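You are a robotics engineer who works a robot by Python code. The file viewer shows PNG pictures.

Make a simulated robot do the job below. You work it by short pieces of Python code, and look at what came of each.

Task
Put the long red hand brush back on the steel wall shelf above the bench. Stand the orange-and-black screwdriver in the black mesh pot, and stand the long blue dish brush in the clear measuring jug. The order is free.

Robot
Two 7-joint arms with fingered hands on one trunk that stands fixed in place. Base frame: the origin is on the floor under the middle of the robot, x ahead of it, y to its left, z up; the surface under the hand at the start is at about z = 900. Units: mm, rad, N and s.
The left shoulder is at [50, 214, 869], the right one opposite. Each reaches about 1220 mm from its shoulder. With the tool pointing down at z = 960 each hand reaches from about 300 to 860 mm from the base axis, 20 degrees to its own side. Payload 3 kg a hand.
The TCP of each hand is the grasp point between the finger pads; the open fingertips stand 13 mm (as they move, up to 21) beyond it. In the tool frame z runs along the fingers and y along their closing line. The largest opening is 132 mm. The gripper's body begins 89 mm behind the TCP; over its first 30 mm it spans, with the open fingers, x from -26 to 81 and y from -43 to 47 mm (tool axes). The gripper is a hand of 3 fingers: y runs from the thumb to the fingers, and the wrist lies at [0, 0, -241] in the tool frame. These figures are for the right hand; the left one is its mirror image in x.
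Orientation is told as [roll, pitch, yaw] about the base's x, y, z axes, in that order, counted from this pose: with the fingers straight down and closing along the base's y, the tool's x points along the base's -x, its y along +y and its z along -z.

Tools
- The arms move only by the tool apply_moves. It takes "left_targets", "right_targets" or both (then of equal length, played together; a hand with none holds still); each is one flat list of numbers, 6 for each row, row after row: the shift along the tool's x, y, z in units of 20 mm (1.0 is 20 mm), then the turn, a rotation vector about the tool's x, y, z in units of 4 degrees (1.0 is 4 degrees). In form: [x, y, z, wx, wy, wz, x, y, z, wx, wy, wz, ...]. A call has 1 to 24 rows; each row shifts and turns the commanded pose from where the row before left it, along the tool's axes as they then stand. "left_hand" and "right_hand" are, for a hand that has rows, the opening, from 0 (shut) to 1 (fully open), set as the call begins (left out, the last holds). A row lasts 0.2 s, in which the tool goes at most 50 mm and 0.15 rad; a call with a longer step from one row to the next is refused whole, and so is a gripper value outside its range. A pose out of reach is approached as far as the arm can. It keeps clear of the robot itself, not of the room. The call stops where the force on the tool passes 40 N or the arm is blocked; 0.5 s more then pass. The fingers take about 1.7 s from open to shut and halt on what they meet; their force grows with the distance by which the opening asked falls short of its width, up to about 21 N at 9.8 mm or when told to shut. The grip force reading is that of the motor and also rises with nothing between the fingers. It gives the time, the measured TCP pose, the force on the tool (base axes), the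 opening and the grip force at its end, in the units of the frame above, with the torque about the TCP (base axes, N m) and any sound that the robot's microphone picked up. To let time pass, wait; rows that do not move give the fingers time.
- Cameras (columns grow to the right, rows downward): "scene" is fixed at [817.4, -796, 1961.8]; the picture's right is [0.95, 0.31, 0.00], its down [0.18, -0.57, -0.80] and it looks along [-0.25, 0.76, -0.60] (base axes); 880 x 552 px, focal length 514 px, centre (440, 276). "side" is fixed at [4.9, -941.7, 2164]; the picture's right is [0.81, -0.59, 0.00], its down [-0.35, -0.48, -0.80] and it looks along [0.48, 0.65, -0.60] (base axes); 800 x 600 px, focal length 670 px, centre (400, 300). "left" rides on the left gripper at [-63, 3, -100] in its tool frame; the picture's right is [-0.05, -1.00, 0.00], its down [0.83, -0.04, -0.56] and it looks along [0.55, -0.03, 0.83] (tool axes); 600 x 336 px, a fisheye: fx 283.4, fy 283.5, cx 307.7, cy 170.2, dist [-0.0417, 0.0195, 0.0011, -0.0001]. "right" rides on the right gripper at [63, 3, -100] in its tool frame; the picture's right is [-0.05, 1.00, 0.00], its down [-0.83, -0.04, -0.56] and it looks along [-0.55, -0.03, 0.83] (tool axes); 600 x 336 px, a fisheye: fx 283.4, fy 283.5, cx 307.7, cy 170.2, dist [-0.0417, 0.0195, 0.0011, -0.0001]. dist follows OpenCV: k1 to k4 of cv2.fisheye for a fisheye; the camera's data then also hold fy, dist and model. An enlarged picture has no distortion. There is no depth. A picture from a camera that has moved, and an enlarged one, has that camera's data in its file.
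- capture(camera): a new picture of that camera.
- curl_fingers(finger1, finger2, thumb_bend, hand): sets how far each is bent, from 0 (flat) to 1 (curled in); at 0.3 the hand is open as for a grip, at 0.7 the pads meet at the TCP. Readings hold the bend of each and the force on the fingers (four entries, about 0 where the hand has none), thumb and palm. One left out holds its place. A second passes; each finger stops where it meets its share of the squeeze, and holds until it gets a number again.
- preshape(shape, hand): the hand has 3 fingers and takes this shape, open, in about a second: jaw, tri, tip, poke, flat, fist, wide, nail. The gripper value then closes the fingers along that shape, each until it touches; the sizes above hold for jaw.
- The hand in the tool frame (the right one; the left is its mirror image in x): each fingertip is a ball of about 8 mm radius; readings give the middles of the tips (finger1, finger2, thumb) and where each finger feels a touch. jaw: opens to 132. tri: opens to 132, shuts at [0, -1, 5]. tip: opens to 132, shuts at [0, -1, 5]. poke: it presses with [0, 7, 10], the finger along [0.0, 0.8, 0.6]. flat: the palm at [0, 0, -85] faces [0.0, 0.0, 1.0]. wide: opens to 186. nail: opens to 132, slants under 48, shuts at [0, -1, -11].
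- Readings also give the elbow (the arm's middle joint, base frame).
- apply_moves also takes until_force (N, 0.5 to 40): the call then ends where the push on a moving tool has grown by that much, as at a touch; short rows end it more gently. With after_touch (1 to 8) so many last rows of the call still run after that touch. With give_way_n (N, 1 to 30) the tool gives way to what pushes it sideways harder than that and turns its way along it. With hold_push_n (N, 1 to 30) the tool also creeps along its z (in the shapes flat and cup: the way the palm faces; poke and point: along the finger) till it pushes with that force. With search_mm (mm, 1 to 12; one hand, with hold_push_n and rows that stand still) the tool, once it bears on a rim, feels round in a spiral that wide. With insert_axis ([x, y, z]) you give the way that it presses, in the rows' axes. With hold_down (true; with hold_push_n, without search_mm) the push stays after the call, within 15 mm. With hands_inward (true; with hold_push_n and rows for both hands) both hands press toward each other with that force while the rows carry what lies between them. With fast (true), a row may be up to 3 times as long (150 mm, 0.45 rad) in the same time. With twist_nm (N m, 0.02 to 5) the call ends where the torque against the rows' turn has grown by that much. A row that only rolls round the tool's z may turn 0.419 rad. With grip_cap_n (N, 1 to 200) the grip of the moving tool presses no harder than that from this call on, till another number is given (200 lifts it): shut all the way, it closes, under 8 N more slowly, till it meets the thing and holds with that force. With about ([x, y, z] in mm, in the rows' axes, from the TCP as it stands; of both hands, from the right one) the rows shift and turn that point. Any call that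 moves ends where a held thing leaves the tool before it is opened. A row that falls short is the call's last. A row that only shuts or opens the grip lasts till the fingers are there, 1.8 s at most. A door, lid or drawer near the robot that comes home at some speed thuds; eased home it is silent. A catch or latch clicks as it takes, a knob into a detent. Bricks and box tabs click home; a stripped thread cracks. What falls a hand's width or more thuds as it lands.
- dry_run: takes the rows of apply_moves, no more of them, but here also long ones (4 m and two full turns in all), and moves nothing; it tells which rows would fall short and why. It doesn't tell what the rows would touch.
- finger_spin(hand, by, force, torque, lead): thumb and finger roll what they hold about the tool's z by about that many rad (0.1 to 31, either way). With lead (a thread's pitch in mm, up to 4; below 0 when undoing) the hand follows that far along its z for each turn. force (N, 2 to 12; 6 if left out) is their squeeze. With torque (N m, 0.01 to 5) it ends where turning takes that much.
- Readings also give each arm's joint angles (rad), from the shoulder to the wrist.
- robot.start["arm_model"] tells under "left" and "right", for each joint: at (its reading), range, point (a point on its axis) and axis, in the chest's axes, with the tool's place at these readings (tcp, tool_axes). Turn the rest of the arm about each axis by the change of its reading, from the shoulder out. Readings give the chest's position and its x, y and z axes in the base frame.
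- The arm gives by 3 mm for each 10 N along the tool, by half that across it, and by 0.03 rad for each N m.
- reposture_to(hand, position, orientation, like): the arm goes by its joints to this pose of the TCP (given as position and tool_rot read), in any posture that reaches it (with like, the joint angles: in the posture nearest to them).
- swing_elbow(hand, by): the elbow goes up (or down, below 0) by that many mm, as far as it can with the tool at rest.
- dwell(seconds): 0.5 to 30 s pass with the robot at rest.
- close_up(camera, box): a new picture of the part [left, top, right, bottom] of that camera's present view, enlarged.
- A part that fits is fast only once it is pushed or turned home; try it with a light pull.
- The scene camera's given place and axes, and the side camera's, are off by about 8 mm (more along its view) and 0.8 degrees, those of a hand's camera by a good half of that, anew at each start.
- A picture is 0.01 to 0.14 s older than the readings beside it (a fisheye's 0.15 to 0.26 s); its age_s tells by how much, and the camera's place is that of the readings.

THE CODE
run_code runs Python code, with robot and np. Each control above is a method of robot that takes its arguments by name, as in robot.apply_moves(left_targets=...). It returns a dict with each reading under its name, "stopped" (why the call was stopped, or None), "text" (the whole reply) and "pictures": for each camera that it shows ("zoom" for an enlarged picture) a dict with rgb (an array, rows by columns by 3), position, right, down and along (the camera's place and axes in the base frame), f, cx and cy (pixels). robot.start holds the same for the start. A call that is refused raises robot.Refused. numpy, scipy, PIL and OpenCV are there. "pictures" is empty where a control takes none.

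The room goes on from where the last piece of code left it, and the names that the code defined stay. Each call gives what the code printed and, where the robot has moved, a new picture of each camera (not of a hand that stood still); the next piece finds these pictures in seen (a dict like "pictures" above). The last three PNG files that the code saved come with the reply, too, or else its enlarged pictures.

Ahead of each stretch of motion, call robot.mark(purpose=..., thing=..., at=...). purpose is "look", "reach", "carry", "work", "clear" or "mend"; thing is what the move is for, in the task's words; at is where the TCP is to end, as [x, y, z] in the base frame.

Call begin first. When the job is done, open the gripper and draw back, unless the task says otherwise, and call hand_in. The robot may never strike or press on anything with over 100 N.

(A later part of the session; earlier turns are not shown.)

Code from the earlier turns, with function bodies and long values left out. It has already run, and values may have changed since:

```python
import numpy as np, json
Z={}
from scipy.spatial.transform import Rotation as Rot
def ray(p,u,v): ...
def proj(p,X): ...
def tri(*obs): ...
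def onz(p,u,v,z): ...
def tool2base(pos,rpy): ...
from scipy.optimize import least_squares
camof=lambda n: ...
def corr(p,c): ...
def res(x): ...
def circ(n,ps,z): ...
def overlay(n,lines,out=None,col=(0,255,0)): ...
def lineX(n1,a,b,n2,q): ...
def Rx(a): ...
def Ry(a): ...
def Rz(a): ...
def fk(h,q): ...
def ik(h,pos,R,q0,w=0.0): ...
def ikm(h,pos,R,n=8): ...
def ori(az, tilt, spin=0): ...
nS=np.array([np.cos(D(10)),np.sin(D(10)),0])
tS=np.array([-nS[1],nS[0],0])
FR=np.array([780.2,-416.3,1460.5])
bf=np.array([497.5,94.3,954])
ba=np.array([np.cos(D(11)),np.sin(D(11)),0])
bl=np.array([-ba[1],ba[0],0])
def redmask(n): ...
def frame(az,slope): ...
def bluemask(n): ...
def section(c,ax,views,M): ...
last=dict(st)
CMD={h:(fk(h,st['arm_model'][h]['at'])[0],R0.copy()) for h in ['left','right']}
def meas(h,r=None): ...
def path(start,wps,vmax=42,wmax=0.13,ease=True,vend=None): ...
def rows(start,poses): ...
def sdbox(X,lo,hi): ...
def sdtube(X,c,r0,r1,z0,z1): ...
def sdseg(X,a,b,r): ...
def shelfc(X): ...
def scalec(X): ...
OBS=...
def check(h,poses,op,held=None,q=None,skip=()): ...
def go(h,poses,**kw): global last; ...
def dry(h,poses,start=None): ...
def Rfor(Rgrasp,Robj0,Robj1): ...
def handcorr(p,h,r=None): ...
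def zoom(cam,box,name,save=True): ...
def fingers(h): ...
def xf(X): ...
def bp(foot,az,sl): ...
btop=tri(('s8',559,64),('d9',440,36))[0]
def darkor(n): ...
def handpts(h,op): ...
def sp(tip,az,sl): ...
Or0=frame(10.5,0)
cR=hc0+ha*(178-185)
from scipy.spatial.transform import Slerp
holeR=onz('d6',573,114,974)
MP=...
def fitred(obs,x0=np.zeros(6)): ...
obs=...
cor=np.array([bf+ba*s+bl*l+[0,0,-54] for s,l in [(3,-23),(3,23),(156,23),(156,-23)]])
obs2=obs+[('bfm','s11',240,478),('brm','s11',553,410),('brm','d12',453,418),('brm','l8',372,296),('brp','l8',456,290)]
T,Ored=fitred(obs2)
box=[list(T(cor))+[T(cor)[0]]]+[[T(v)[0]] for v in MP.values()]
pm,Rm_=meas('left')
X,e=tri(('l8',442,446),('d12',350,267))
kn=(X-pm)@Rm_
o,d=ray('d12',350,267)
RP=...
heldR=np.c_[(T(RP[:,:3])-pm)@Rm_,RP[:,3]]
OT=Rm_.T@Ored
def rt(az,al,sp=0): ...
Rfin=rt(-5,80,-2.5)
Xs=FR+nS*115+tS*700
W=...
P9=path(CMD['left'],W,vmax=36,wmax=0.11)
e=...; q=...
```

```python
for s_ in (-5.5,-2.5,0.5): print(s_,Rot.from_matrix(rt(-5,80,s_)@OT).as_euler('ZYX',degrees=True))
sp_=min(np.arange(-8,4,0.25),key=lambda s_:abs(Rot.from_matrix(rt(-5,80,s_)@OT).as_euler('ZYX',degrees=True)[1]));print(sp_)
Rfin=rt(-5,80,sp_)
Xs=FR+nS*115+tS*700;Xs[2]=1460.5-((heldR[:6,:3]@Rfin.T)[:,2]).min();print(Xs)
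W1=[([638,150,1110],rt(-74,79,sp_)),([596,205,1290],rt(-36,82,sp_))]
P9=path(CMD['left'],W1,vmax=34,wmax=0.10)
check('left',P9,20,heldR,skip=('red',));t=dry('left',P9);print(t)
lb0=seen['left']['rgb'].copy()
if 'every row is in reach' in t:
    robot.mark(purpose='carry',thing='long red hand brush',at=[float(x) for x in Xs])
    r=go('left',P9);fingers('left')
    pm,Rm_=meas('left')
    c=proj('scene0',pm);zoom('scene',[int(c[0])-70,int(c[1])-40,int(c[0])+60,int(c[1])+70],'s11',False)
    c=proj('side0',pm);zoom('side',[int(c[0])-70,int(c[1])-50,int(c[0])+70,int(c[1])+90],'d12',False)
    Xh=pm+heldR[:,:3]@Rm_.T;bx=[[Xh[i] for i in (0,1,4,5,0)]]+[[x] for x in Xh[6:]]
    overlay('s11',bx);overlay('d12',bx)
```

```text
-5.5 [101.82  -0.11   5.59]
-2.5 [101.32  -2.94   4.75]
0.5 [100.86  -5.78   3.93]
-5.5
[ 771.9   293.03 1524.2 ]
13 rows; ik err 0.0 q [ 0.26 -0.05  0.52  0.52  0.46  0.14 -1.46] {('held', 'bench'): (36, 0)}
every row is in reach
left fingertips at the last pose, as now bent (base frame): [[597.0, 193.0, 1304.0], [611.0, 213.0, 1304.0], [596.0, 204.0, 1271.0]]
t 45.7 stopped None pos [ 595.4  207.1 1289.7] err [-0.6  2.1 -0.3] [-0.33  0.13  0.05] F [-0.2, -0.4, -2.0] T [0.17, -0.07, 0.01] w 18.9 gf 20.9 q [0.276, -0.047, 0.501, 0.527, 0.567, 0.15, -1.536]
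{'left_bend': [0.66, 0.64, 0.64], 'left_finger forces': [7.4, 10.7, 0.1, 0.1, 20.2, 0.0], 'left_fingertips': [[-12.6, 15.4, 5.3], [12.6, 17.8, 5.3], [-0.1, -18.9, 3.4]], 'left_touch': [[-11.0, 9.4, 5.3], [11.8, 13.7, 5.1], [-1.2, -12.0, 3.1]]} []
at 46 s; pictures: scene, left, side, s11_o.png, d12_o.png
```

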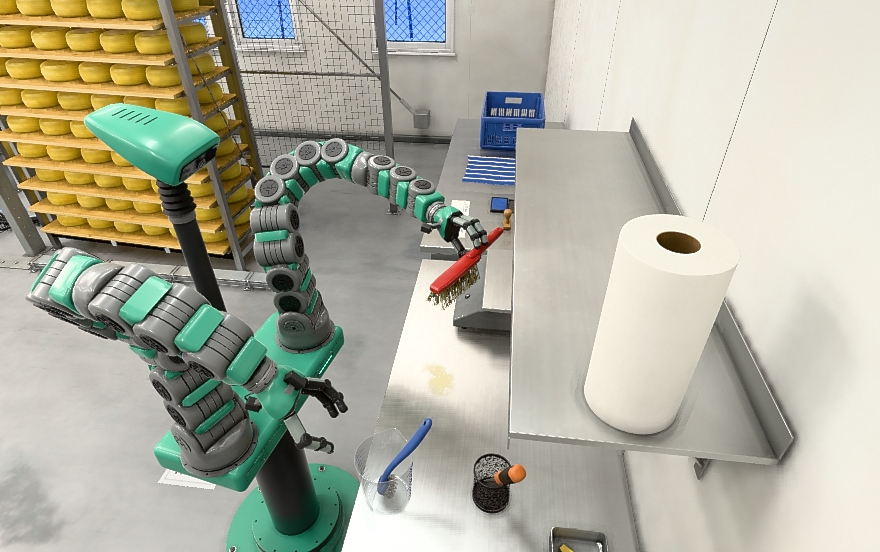

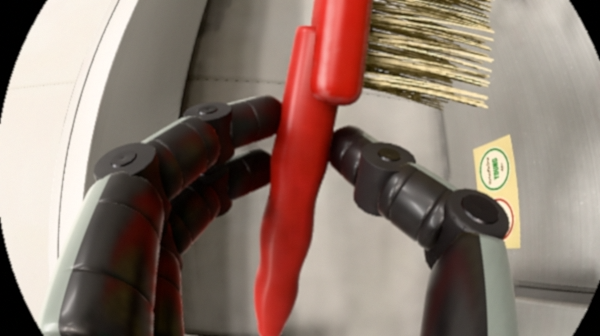

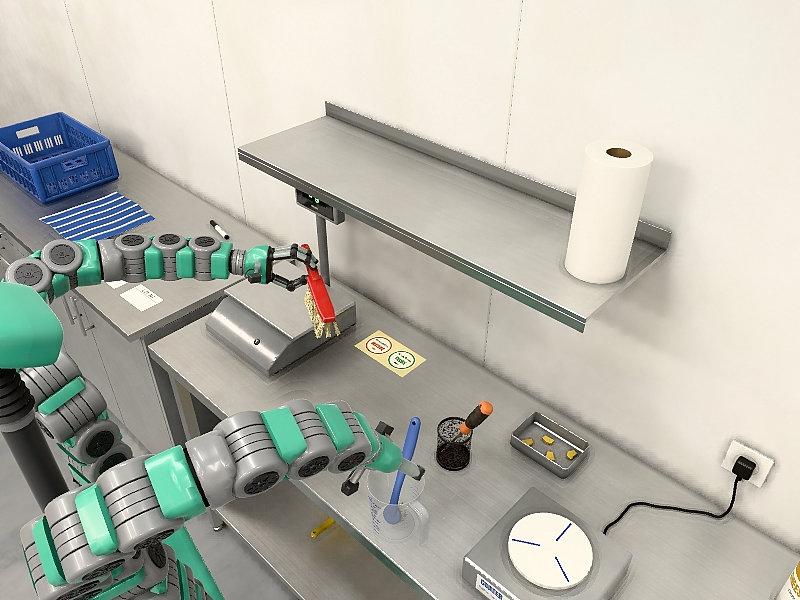

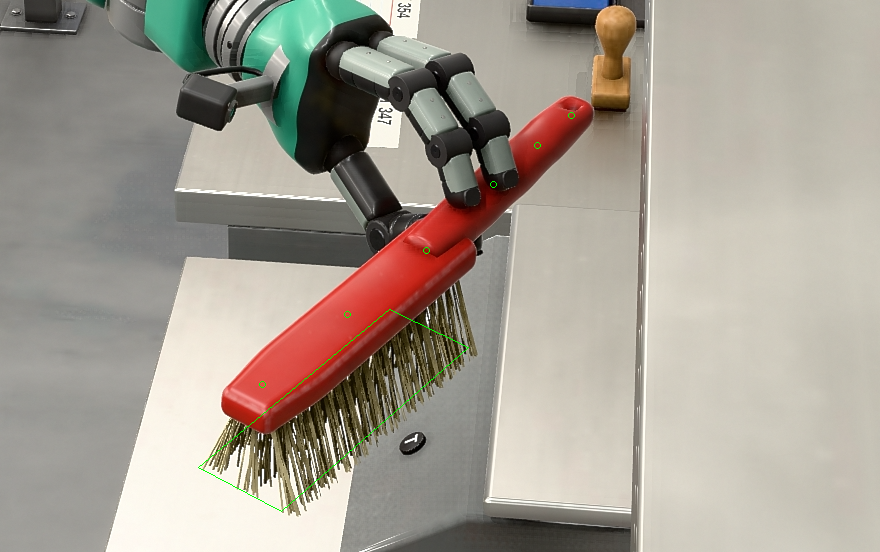

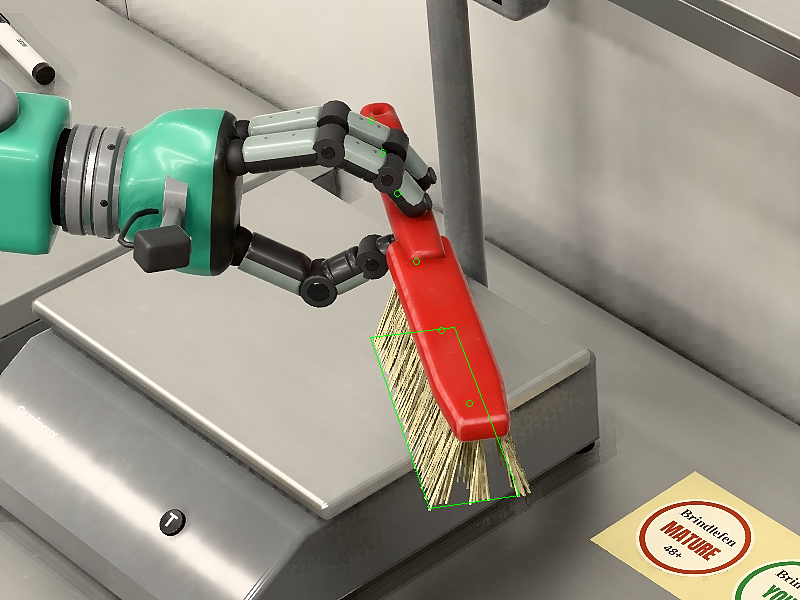

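```python
for k,a,b in [('fp',(227,389),(459,421)),('fm',(268,409),(506,416)),('sp',(407,235),(412,256)),('sm',(432,247),(445,252)),('hole',(569,103),(378,110)),('bfm',(298,513),(527,494)),('bfp',(205,467),(430,508))]:
    print(k,*tri(('s11',*a),('d12',*b)))
MP['bfp']=[497,118,900]
obs3=[('fp','s11',227,389),('fp','d12',459,421),('fm','s11',268,409),('fm','d12',506,416),('sp','s11',407,235),('sp','d12',412,256),('sm','s11',432,247),('sm','d12',445,252),('hole','s11',569,103),('hole','d12',378,110),('bfm','s11',298,513),('bfm','d12',527,494),('bfp','s11',205,467),('bfp','d12',430,508),('brm','s11',476,354),('brp','d12',378,338)]
T,Ored=fitred(obs3,np.r_[pm-cR,0,0,1.0])
heldR=np.c_[(T(RP[:,:3])-pm)@Rm_,RP[:,3]];OT=Rm_.T@Ored;print(OT.T)
sp_=min(np.arange(-12,4,0.25),key=lambda s_:abs(Rot.from_matrix(rt(-7,81,s_)@OT).as_euler('ZYX',degrees=True)[1]));print(sp_)
Rfin=rt(-7,81,sp_);print(Rot.from_matrix(Rfin@OT).as_euler('ZYX',degrees=True))
Xs=FR+nS*115+tS*700;Xs[2]=1460.5-((heldR[:6,:3]@Rfin.T)[:,2]).min();print(Xs,'knuckle gap',(Xs+Rfin@kn)[2]-11-1460.5)
W=[([585,245,1410],rt(-15,81,sp_)),([586,272,1520],Rfin),([635,285,1578],Rfin),(Xs+[-28,0,52],Rfin),(Xs+[0,0,20],Rfin)]
P10=path(CMD['left'],W,vmax=34,wmax=0.10)
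check('left',P10,20,heldR,skip=('red',));print(dry('left',P10))
```

```text
fp [ 530.17   40.87 1285.99] [0.36 0.36]
fm [ 551.41   31.94 1285.81] [1. 1.]
sp [ 576.95  165.21 1294.98] [0.51 0.51]
sm [ 591.31  155.47 1297.38] [0.65 0.65]
hole [ 626.59  286.11 1305.06] [0.42 0.42]
bfm [ 563.46   37.02 1226.58] [0.93 0.93]
bfp [ 515.51   51.23 1230.64] [0.49 0.49]
res [0.54 1.21 0.57 1.47 1.66 2.67 2.69 2.84 1.1  0.17 2.41 1.74 3.65 2.66 1.77 0.77]
az,pitch,roll [70.92 -0.75  4.11] grasp centre [ 599.61  204.03 1292.5 ]
[[ 0.95  0.07 -0.29]
 [-0.28 -0.09 -0.95]
 [-0.09  0.99 -0.07]]
-7.0
[100.08   0.03   5.48]
[ 771.9   293.03 1522.52] knuckle gap 11.197054932470564
16 rows; ik err 0.0 q [ 0.36  0.09 -0.03  0.21  0.73  0.25 -0.46] {('held', 'shelf'): (18, 15), ('hand', 'shelf'): (28, 15)}
every row is in reach
left fingertips at the last pose, as now bent (base frame): [[779.0, 284.0, 1556.0], [782.0, 308.0, 1556.0], [773.0, 293.0, 1523.0]]
at 46 s; pictures: scene, side
```

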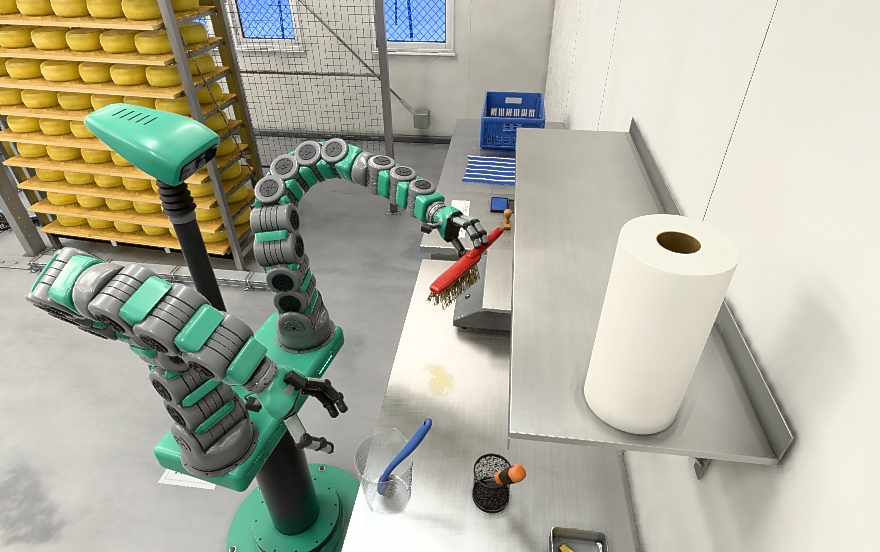

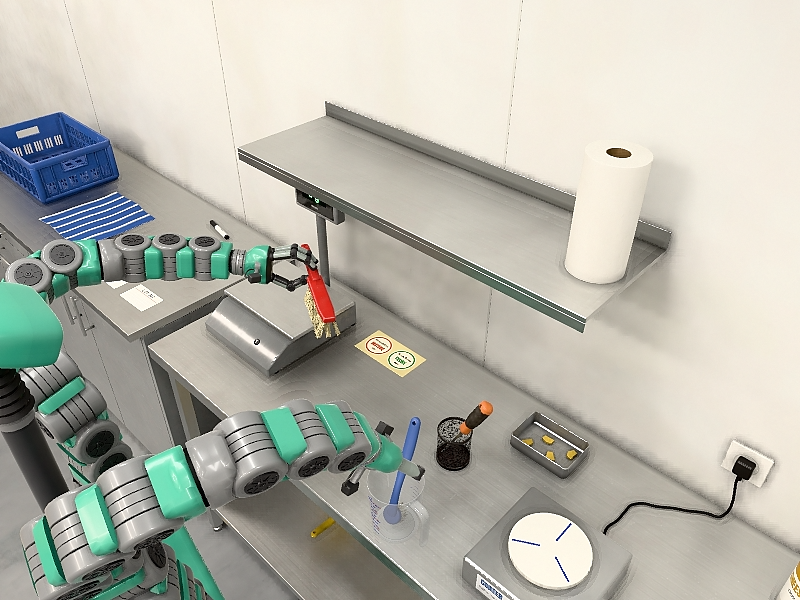

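```python
sp_=min(np.arange(-12,4,0.25),key=lambda s_:abs(Rot.from_matrix(rt(-7,82.5,s_)@OT).as_euler('ZYX',degrees=True)[1]))
Rfin=rt(-7,82.5,sp_);print(Rot.from_matrix(Rfin@OT).as_euler('ZYX',degrees=True))
Xs=FR+nS*118+tS*700;Xs[2]=1460.5-((heldR[:6,:3]@Rfin.T)[:,2]).min();print(Xs,'knuckle gap',(Xs+Rfin@kn)[2]-11-1460.5)
W=[([585,245,1410],rt(-15,82,sp_)),([586,272,1520],Rfin),([635,285,1578],Rfin),(Xs+[-28,0,52],Rfin),(Xs+[0,0,20],Rfin)]
P10=path(CMD['left'],W,vmax=33,wmax=0.10)
check('left',P10,20,heldR,skip=('red',))
robot.mark(purpose='carry',thing='long red hand brush',at=[float(x) for x in Xs])
r=go('left',P10);fingers('left')
pm,Rm_=meas('left')
c=proj('scene0',pm);zoom('scene',[int(c[0])-70,int(c[1])-40,int(c[0])+60,int(c[1])+80],'s11',False)
c=proj('side0',pm);zoom('side',[int(c[0])-70,int(c[1])-50,int(c[0])+90,int(c[1])+80],'d12',False)
Xh=pm+heldR[:,:3]@Rm_.T;print(Xh[:6]);bx=[[Xh[i] for i in (0,1,4,5,0)]]+[[x] for x in Xh[6:]]
overlay('s11',bx);overlay('d12',bx)
```

```text
[100.01  -0.     3.9 ]
[ 774.85  293.56 1522.01] knuckle gap 9.242742247356773
17 rows; ik err 0.0 q [ 0.34  0.09 -0.03  0.22  0.75  0.23 -0.52] {('held', 'shelf'): (18, 16), ('hand', 'shelf'): (26, 16)}
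t 49.7 stopped None pos [ 777.1  293.2 1539.5] err [ 2.25 -0.36 -2.51] [-0.15 -0.04 -0.33] F [-0.2, 0.8, -3.2] T [0.15, 0.05, -0.05] w 18.8 gf 20.9 q [0.436, 0.087, -0.07, 0.222, 0.901, 0.239, -0.562]
{'left_bend': [0.67, 0.65, 0.64], 'left_finger forces': [7.2, 11.3, 0.0, 0.0, 20.6, 0.1], 'left_fingertips': [[-12.3, 14.3, 5.4], [12.0, 17.2, 4.2], [0.4, -18.2, 4.1]], 'left_touch': [[-9.8, 7.9, 4.8], [11.9, 11.9, 4.3], [-1.1, -11.5, 4.0]]} []
[[ 829.75  123.13 1478.47]
 [ 784.58  115.03 1481.6 ]
 [ 816.15  198.92 1478.32]
 [ 770.97  190.82 1481.44]
 [ 757.55  265.63 1481.28]
 [ 802.72  273.73 1478.16]]
at 50 s; pictures: scene, left, side, s11_o.png, d12_o.png
```

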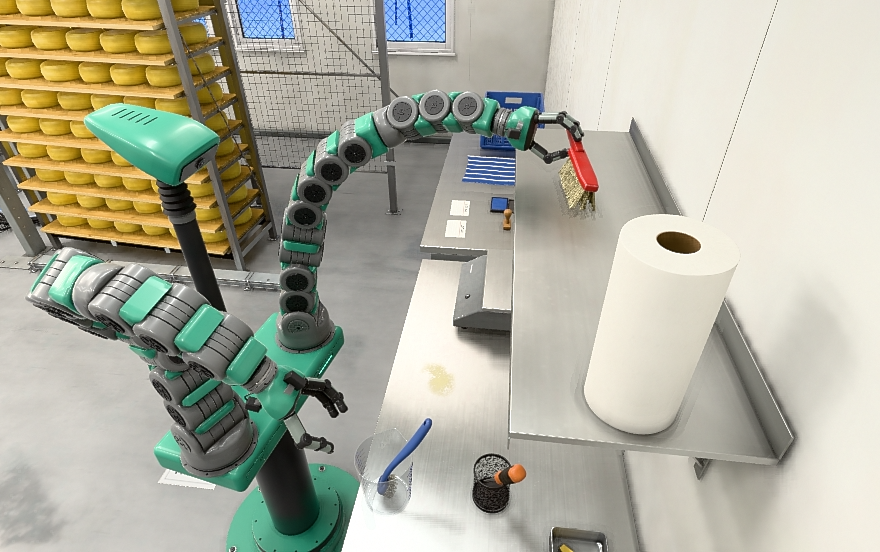

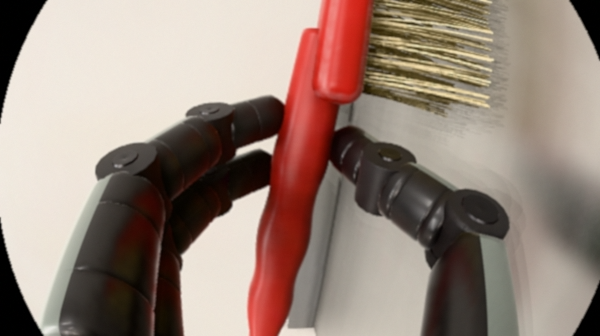

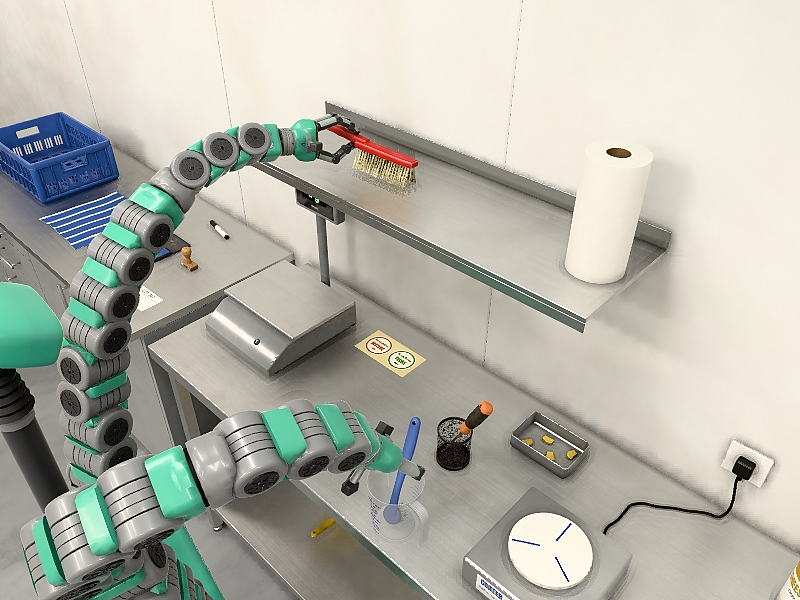

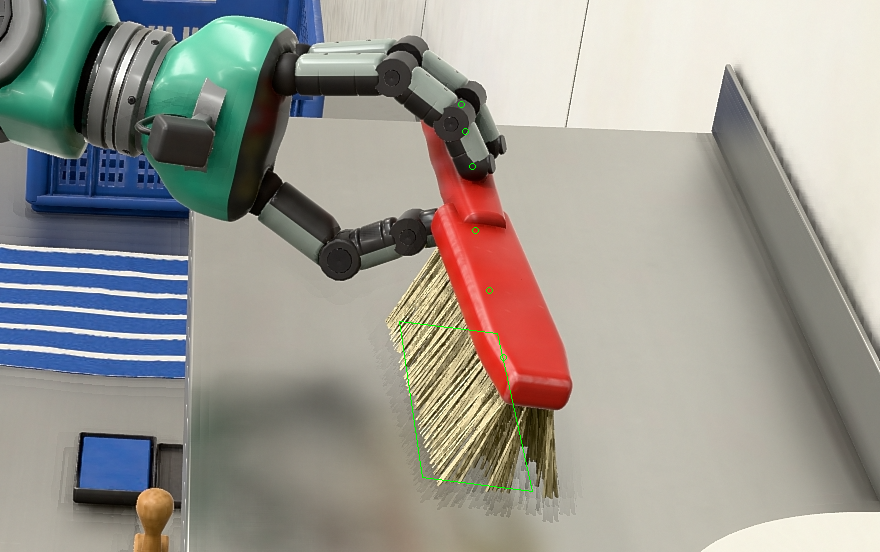

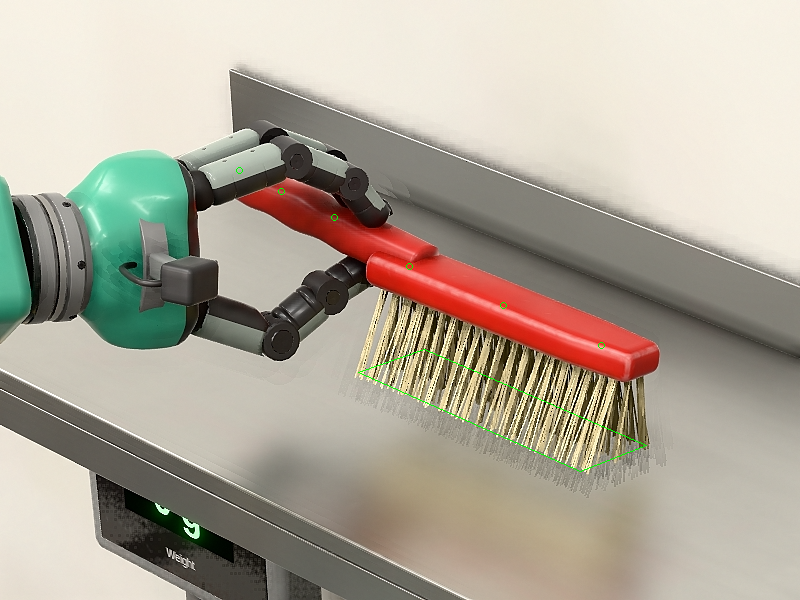

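```python
obs4=[('fp','s11',514,377),('fp','d12',631,355),('fm','s11',566,380),('fm','d12',657,345),('sp','s11',466,214),('sp','d12',421,251),('sm','s11',503,215),('sm','d12',436,247),('bfm','s11',556,497),('bfm','d12',648,446),('bfp','s11',438,483),('bfp','d12',588,470),('brp','s11',388,321),('brp','d12',356,372)]
T,Ored=fitred(obs4,np.r_[pm-cR,0,0,1.5]);print(T(cor))
heldR=np.c_[(T(RP[:,:3])-pm)@Rm_,RP[:,3]];OT=Rm_.T@Ored
pc,Rc=CMD['left']
e=Rot.from_matrix(Ored).as_euler('ZYX',degrees=True)
Rl=Rot.from_euler('ZYX',[e[0],0,min(e[2],4.5)],degrees=True).as_matrix()@Ored.T@Rc
zt=1460.5-((heldR[:6,:3]@Rl.T)[:,2]).min();print('touch at',zt,'knuckle gap',zt+(Rl@kn)[2]-11-1460.5,'tilt',np.degrees(np.arccos(-Rl[2,2])))
```

```text
res [2.07 1.54 0.8  1.67 1.95 3.28 1.14 3.03 3.15 2.12 3.35 3.31 1.11 2.13]
az,pitch,roll [105.57  -2.52   7.46] grasp centre [ 777.62  290.83 1543.85]
[[ 837.37  129.17 1469.9 ]
 [ 793.62  116.29 1475.85]
 [ 751.32  263.16 1482.74]
 [ 795.08  276.05 1476.79]]
touch at 1521.0094095518284 knuckle gap 5.439346627776558 tilt 86.20368232243493
at 50 s; pictures: none, as the robot has not moved
```

```python
Rl=Rot.from_euler('ZYX',[e[0],0,6.5],degrees=True).as_matrix()@Ored.T@Rc
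S2=Slerp([0,1],Rot.from_matrix([Rc,Rl]))
poses=[(pc-[0,0,z],S2(min(1,f)).as_matrix()) for z,f in [(3,.35),(7,.7),(11,1),(14,1),(17,1),(19,1),(21,1),(23,1),(25,1),(27,1)]]
r=go('left',poses,until_force=2.5);fingers('left')
pm,Rm_=meas('left');print((pm+heldR[:6,:3]@Rm_.T)[:,2],'knuckle gap',(pm+Rm_@kn)[2]-11-1460.5)
zoom('scene',[520,105,640,225],'s11');zoom('side',[290,100,440,210],'d12')
```

```text
t 51.8 stopped stopped in row 8 (left hand): the force on the tool changed by as much as was asked; the commanded pose now lies on the row's line, as far along as the tool got pos [ 776.1  293.7 1520.5] err [1.25 0.14 5.49] [-0.27  0.16 -0.04] F [-0.3, 1.0, -1.4] T [0.13, 0.02, 0.02] w 18.8 gf 20.9 q [0.393, 0.072, -0.054, 0.264, 1.005, 0.202, -0.693]
{'left_bend': [0.67, 0.65, 0.64], 'left_finger forces': [7.6, 11.4, 0.0, 0.1, 19.4, 0.0], 'left_fingertips': [[-12.3, 14.3, 5.4], [12.5, 18.5, 4.1], [0.4, -18.2, 4.1]], 'left_touch': [[-11.7, 8.2, 4.8], [12.1, 11.8, 4.1], [-0.6, -11.8, 3.1]]} []
[1460.   1465.4  1459.99 1465.38 1465.37 1459.97] knuckle gap 6.858128164568825
at 52 s; pictures: scene, left, side, s11.png, d12.png
```

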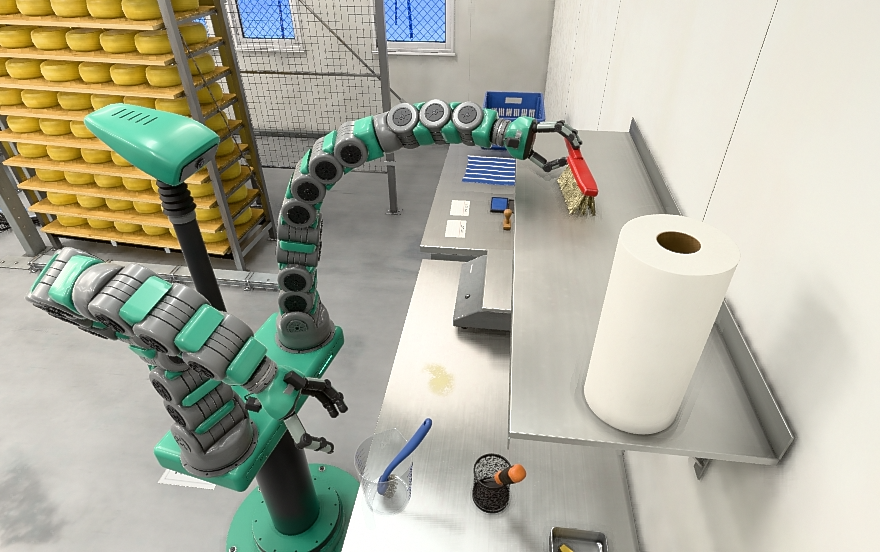

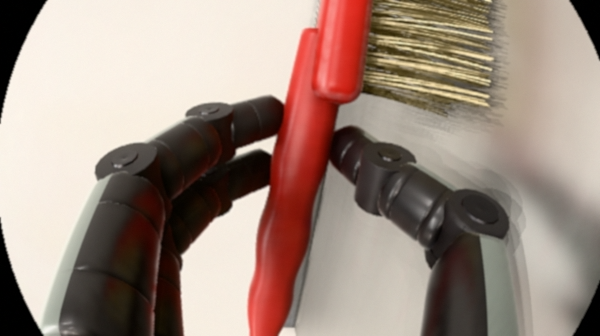

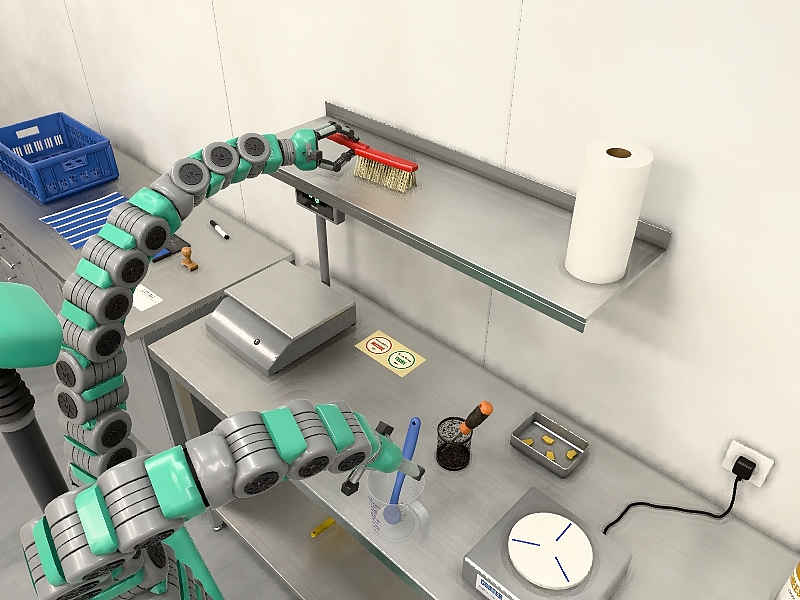

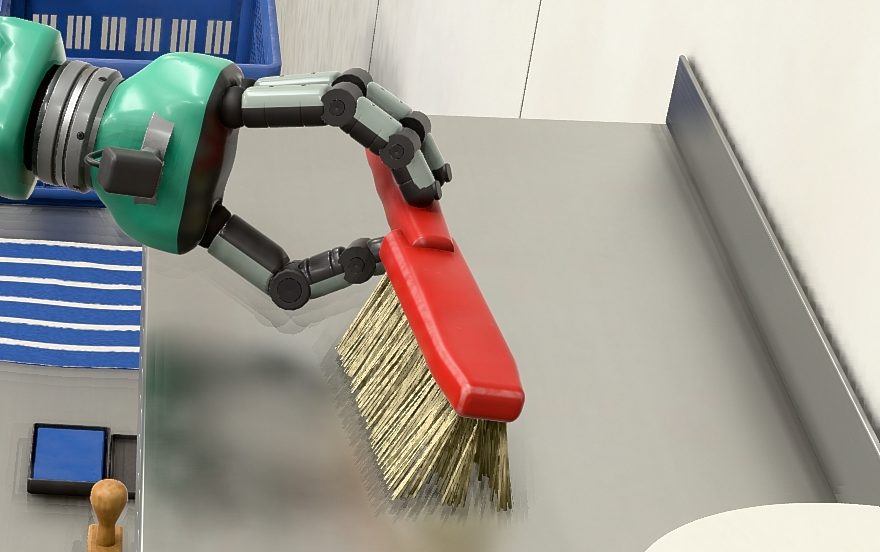

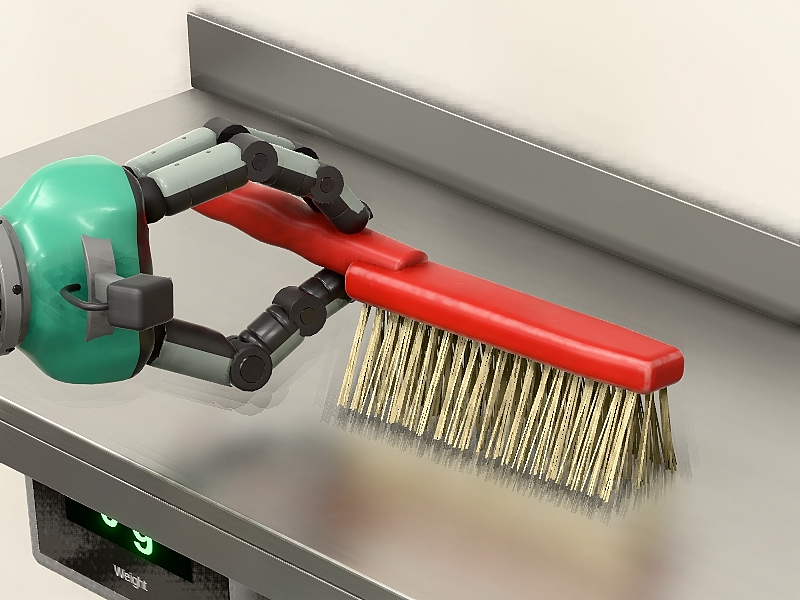

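```python
p0,R1=CMD['left']
dirb=-R1[:,2].copy();dirb[2]=0;dirb/=np.linalg.norm(dirb)
endL=p0+dirb*215+[0,0,25]
robot.mark(purpose='clear',thing='long red hand brush',at=[float(x) for x in endL])
r=go('left',[CMD['left']],left_hand=0.29);fingers('left')
zoom('scene',[520,105,640,225],'s11');zoom('side',[290,100,440,210],'d12');zoom('left',[190,0,520,300],'l8')
```

```text
t 53.0 stopped None pos [ 776.1  293.7 1520.5] err [0. 0. 0.] [0. 0. 0.] F [0.5, 0.7, 0.2] T [-0.03, -0.02, 0.0] w 38.0 gf 0.1 q [0.393, 0.072, -0.054, 0.264, 1.005, 0.202, -0.693]
{'left_bend': [0.59, 0.59, 0.59], 'left_finger forces': [0.1, 0.1, 0.0, 0.0, 0.0, 0.0], 'left_fingertips': [[-12.2, 26.3, 4.2], [11.9, 27.3, 5.5], [0.0, -28.5, 3.9]]} []
at 53 s; pictures: scene, left, side, s11.png, d12.png, l8.png
```

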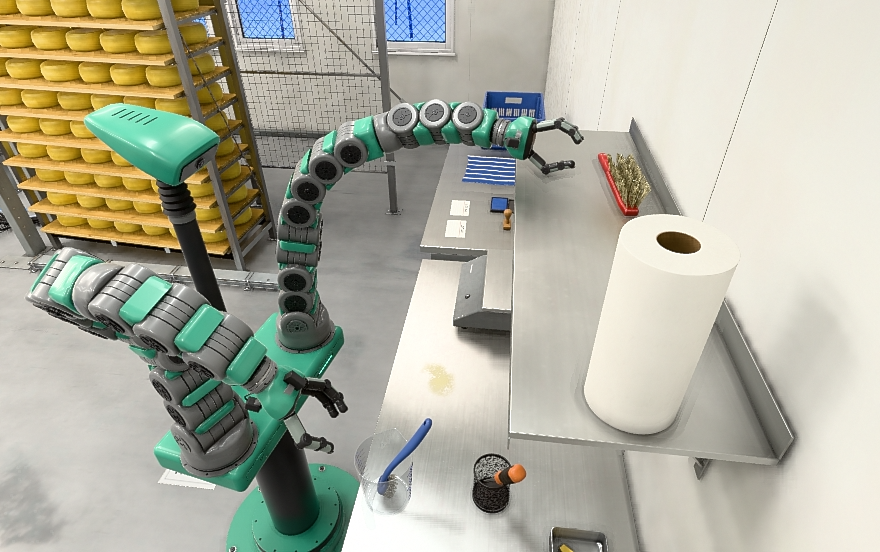

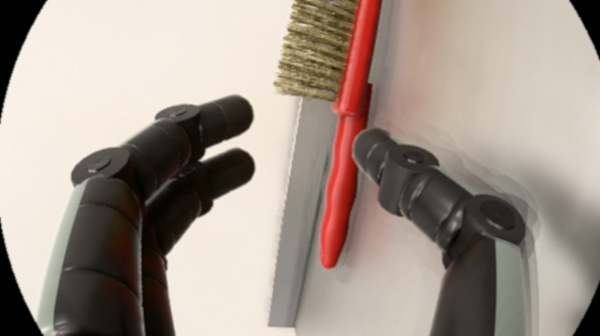

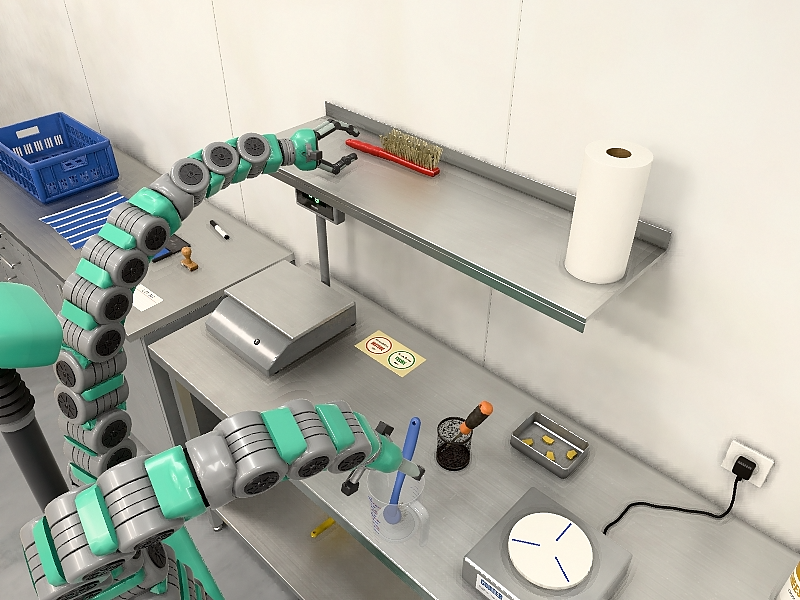

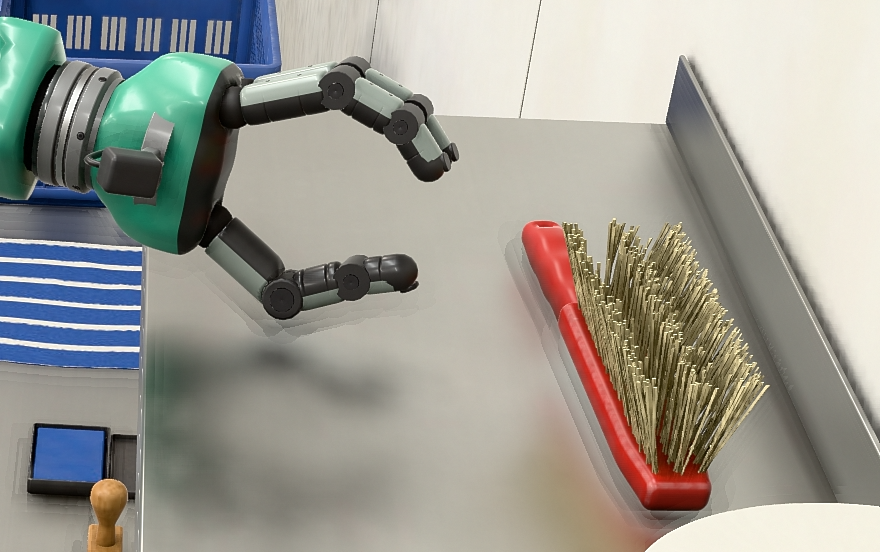

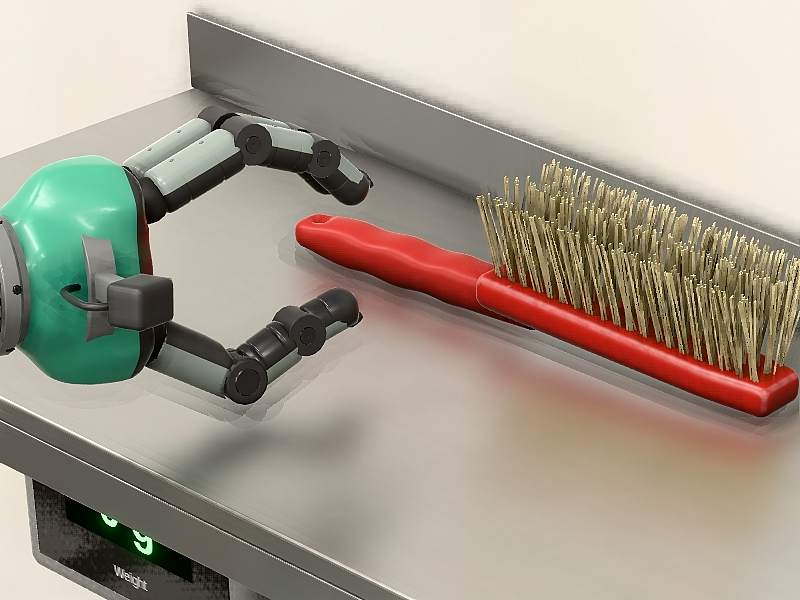

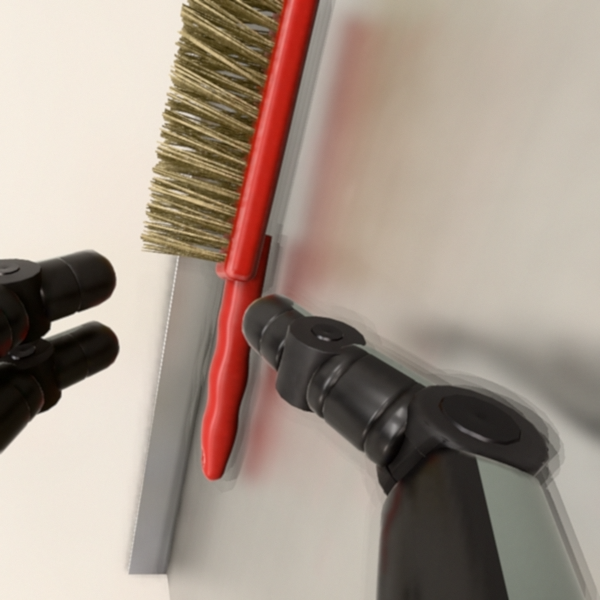

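```python
print([l for l in last['text'].split('\n') if not l.startswith(('left','right','chest'))])
Pall=path(CMD['left'],[(p0+dirb*55+[0,0,30],R1),(endL+[0,0,10],R1)],vmax=34)
check('left',Pall[:3],38,skip=('red',));t=dry('left',Pall);print(t,len(Pall))
if 'every row is in reach' in t:
    r=go('left',Pall[:3])
    r=go('left',Pall[3:],left_hand=1.0)
zoom('side',[320,105,470,205],'d12');zoom('scene',[345,405,545,530],'s11');zoom('side',[345,385,515,550],'d13')
```

```text
['t: 53.0']
3 rows; ik err 0.0 q [ 0.43  0.03 -0.03  0.28  0.98  0.23 -0.69] {('arm', 'shelf'): (65, 0), ('hand', 'shelf'): (6, 0)}
every row is in reach
left fingertips at the last pose, as now bent (base frame): [[569.0, 314.0, 1583.0], [572.0, 337.0, 1579.0], [563.0, 318.0, 1527.0]] 9
t 54.3 stopped None pos [ 711.2  302.8 1550.7] err [-0.4   0.82 -0.5 ] [-0.01 -0.06  0.01] F [0.6, 1.2, -0.1] T [-0.03, 0.01, 0.04] w 38.4 gf 0.0 q [0.419, 0.028, -0.028, 0.284, 0.967, 0.227, -0.684]
t 55.9 stopped None pos [ 561.2  322.3 1553.6] err [-1.65  1.23 -1.9 ] [ 0. -0.  0.] F [0.3, -0.5, 0.2] T [0.0, 0.02, -0.02] w 131.6 gf 0.1 q [0.496, -0.082, 0.066, 0.37, 0.892, 0.253, -0.798]
at 56 s; pictures: scene, left, side, d12.png, s11.png, d13.png
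```

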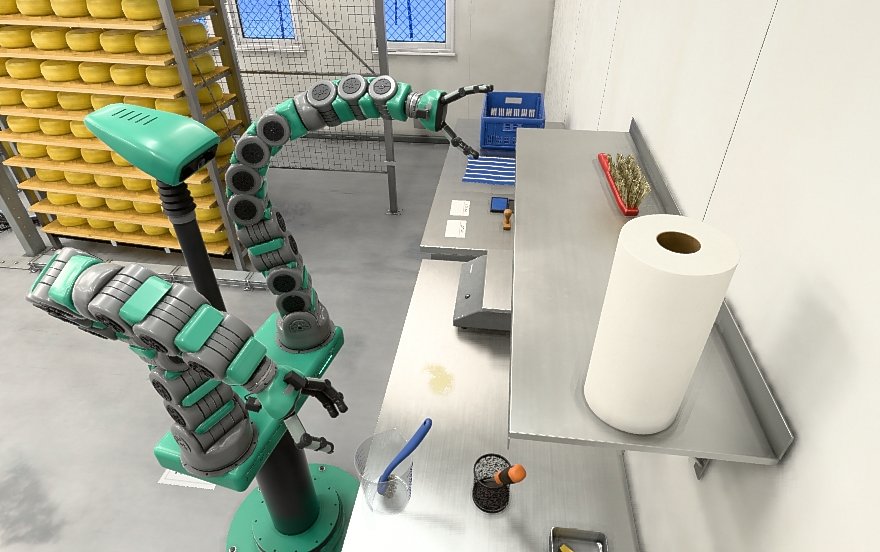

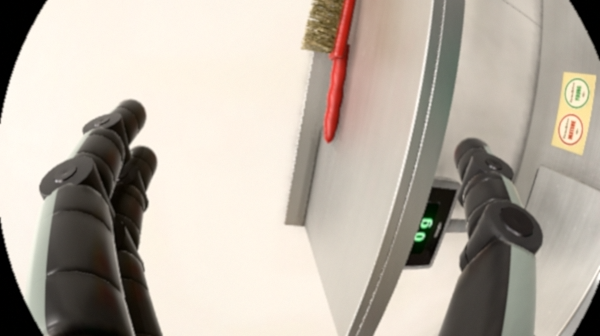

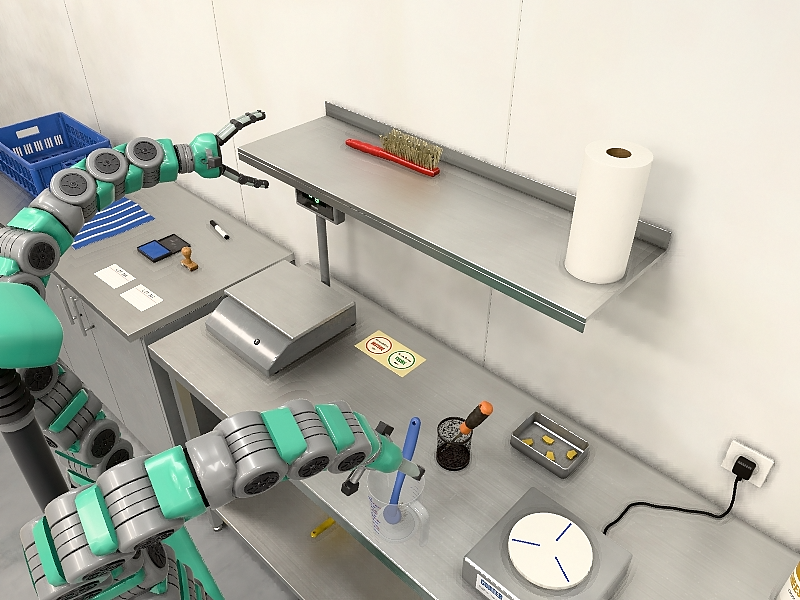

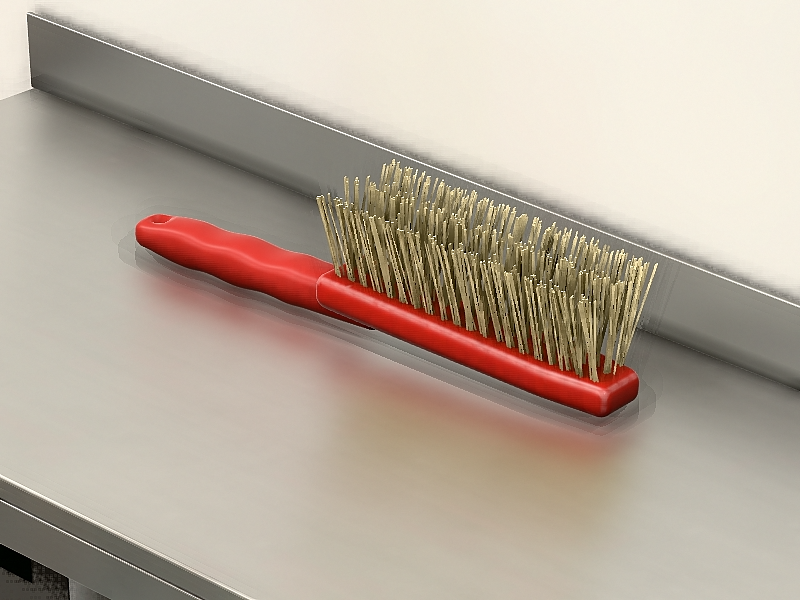

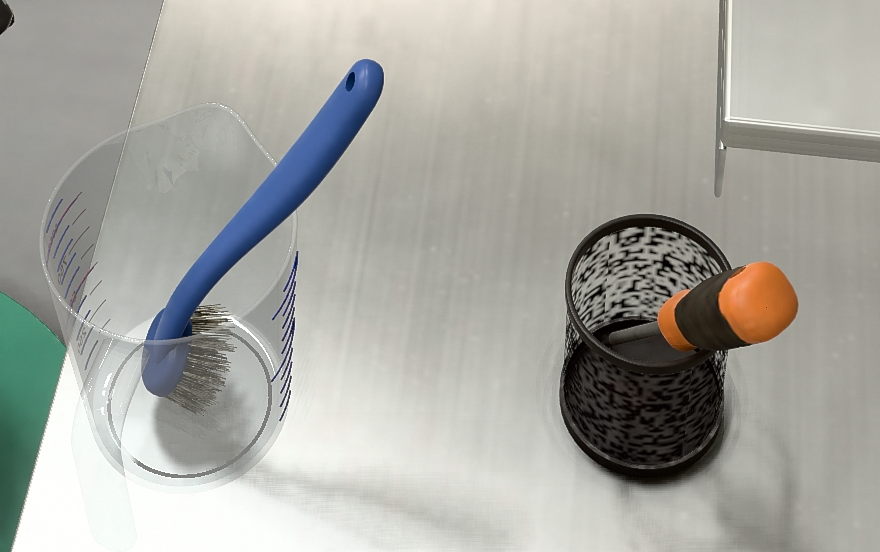

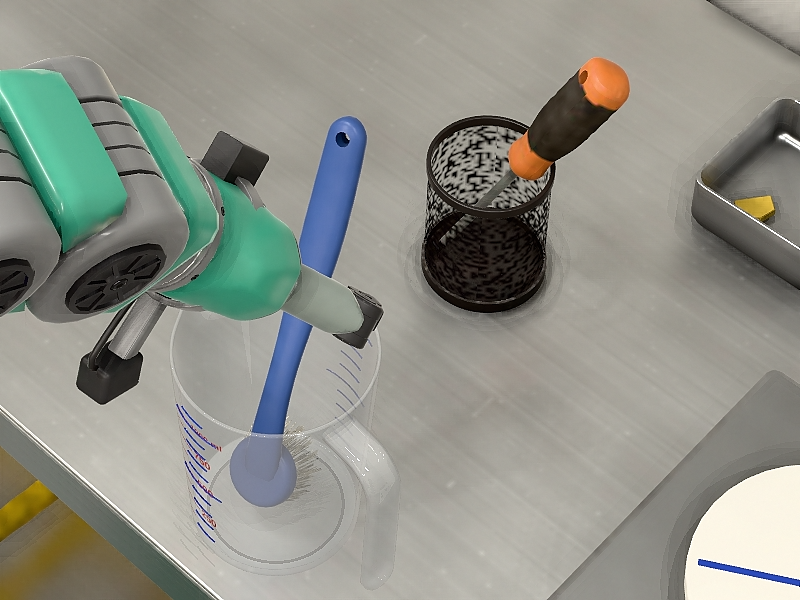

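```python
print('blue top',tri(('s11',351,81),('d13',342,138))[0],'earlier',btop)
top=tri(('s11',762,302),('d13',606,82))[0];v=top-[711,-150.5,904];print('screwdriver top',top,'lean',np.degrees(np.arccos(v[2]/np.linalg.norm(v))))
print('pot',circ('s11',[(565,290),(645,213),(655,374),(600,357)],997),'jug',circ('s11',[(40,240),(297,222),(165,343),(95,145)],1048))
print('red brush ends (depth, along shelf)',shelfc(np.array([onz('d12',137,235,1470),onz('d12',622,398,1470)])))
```

```text
blue top [ 593.74 -194.4  1132.43] earlier [ 593.73 -194.26 1131.85]
screwdriver top [ 787.1  -209.51 1073.46] lean 29.606975764570514
pot (array([ 734.48, -169.17]), np.float64(42.792783604314785)) jug (array([ 516.92, -235.8 ]), np.float64(59.255272048916574))
red brush ends (depth, along shelf) [[ 192.15  805.78 1470.  ]
 [ 223.26  530.23 1470.  ]]
at 56 s; pictures: none, as the robot has not moved
```

Request:
hand_in()

```text
Handed in.
```

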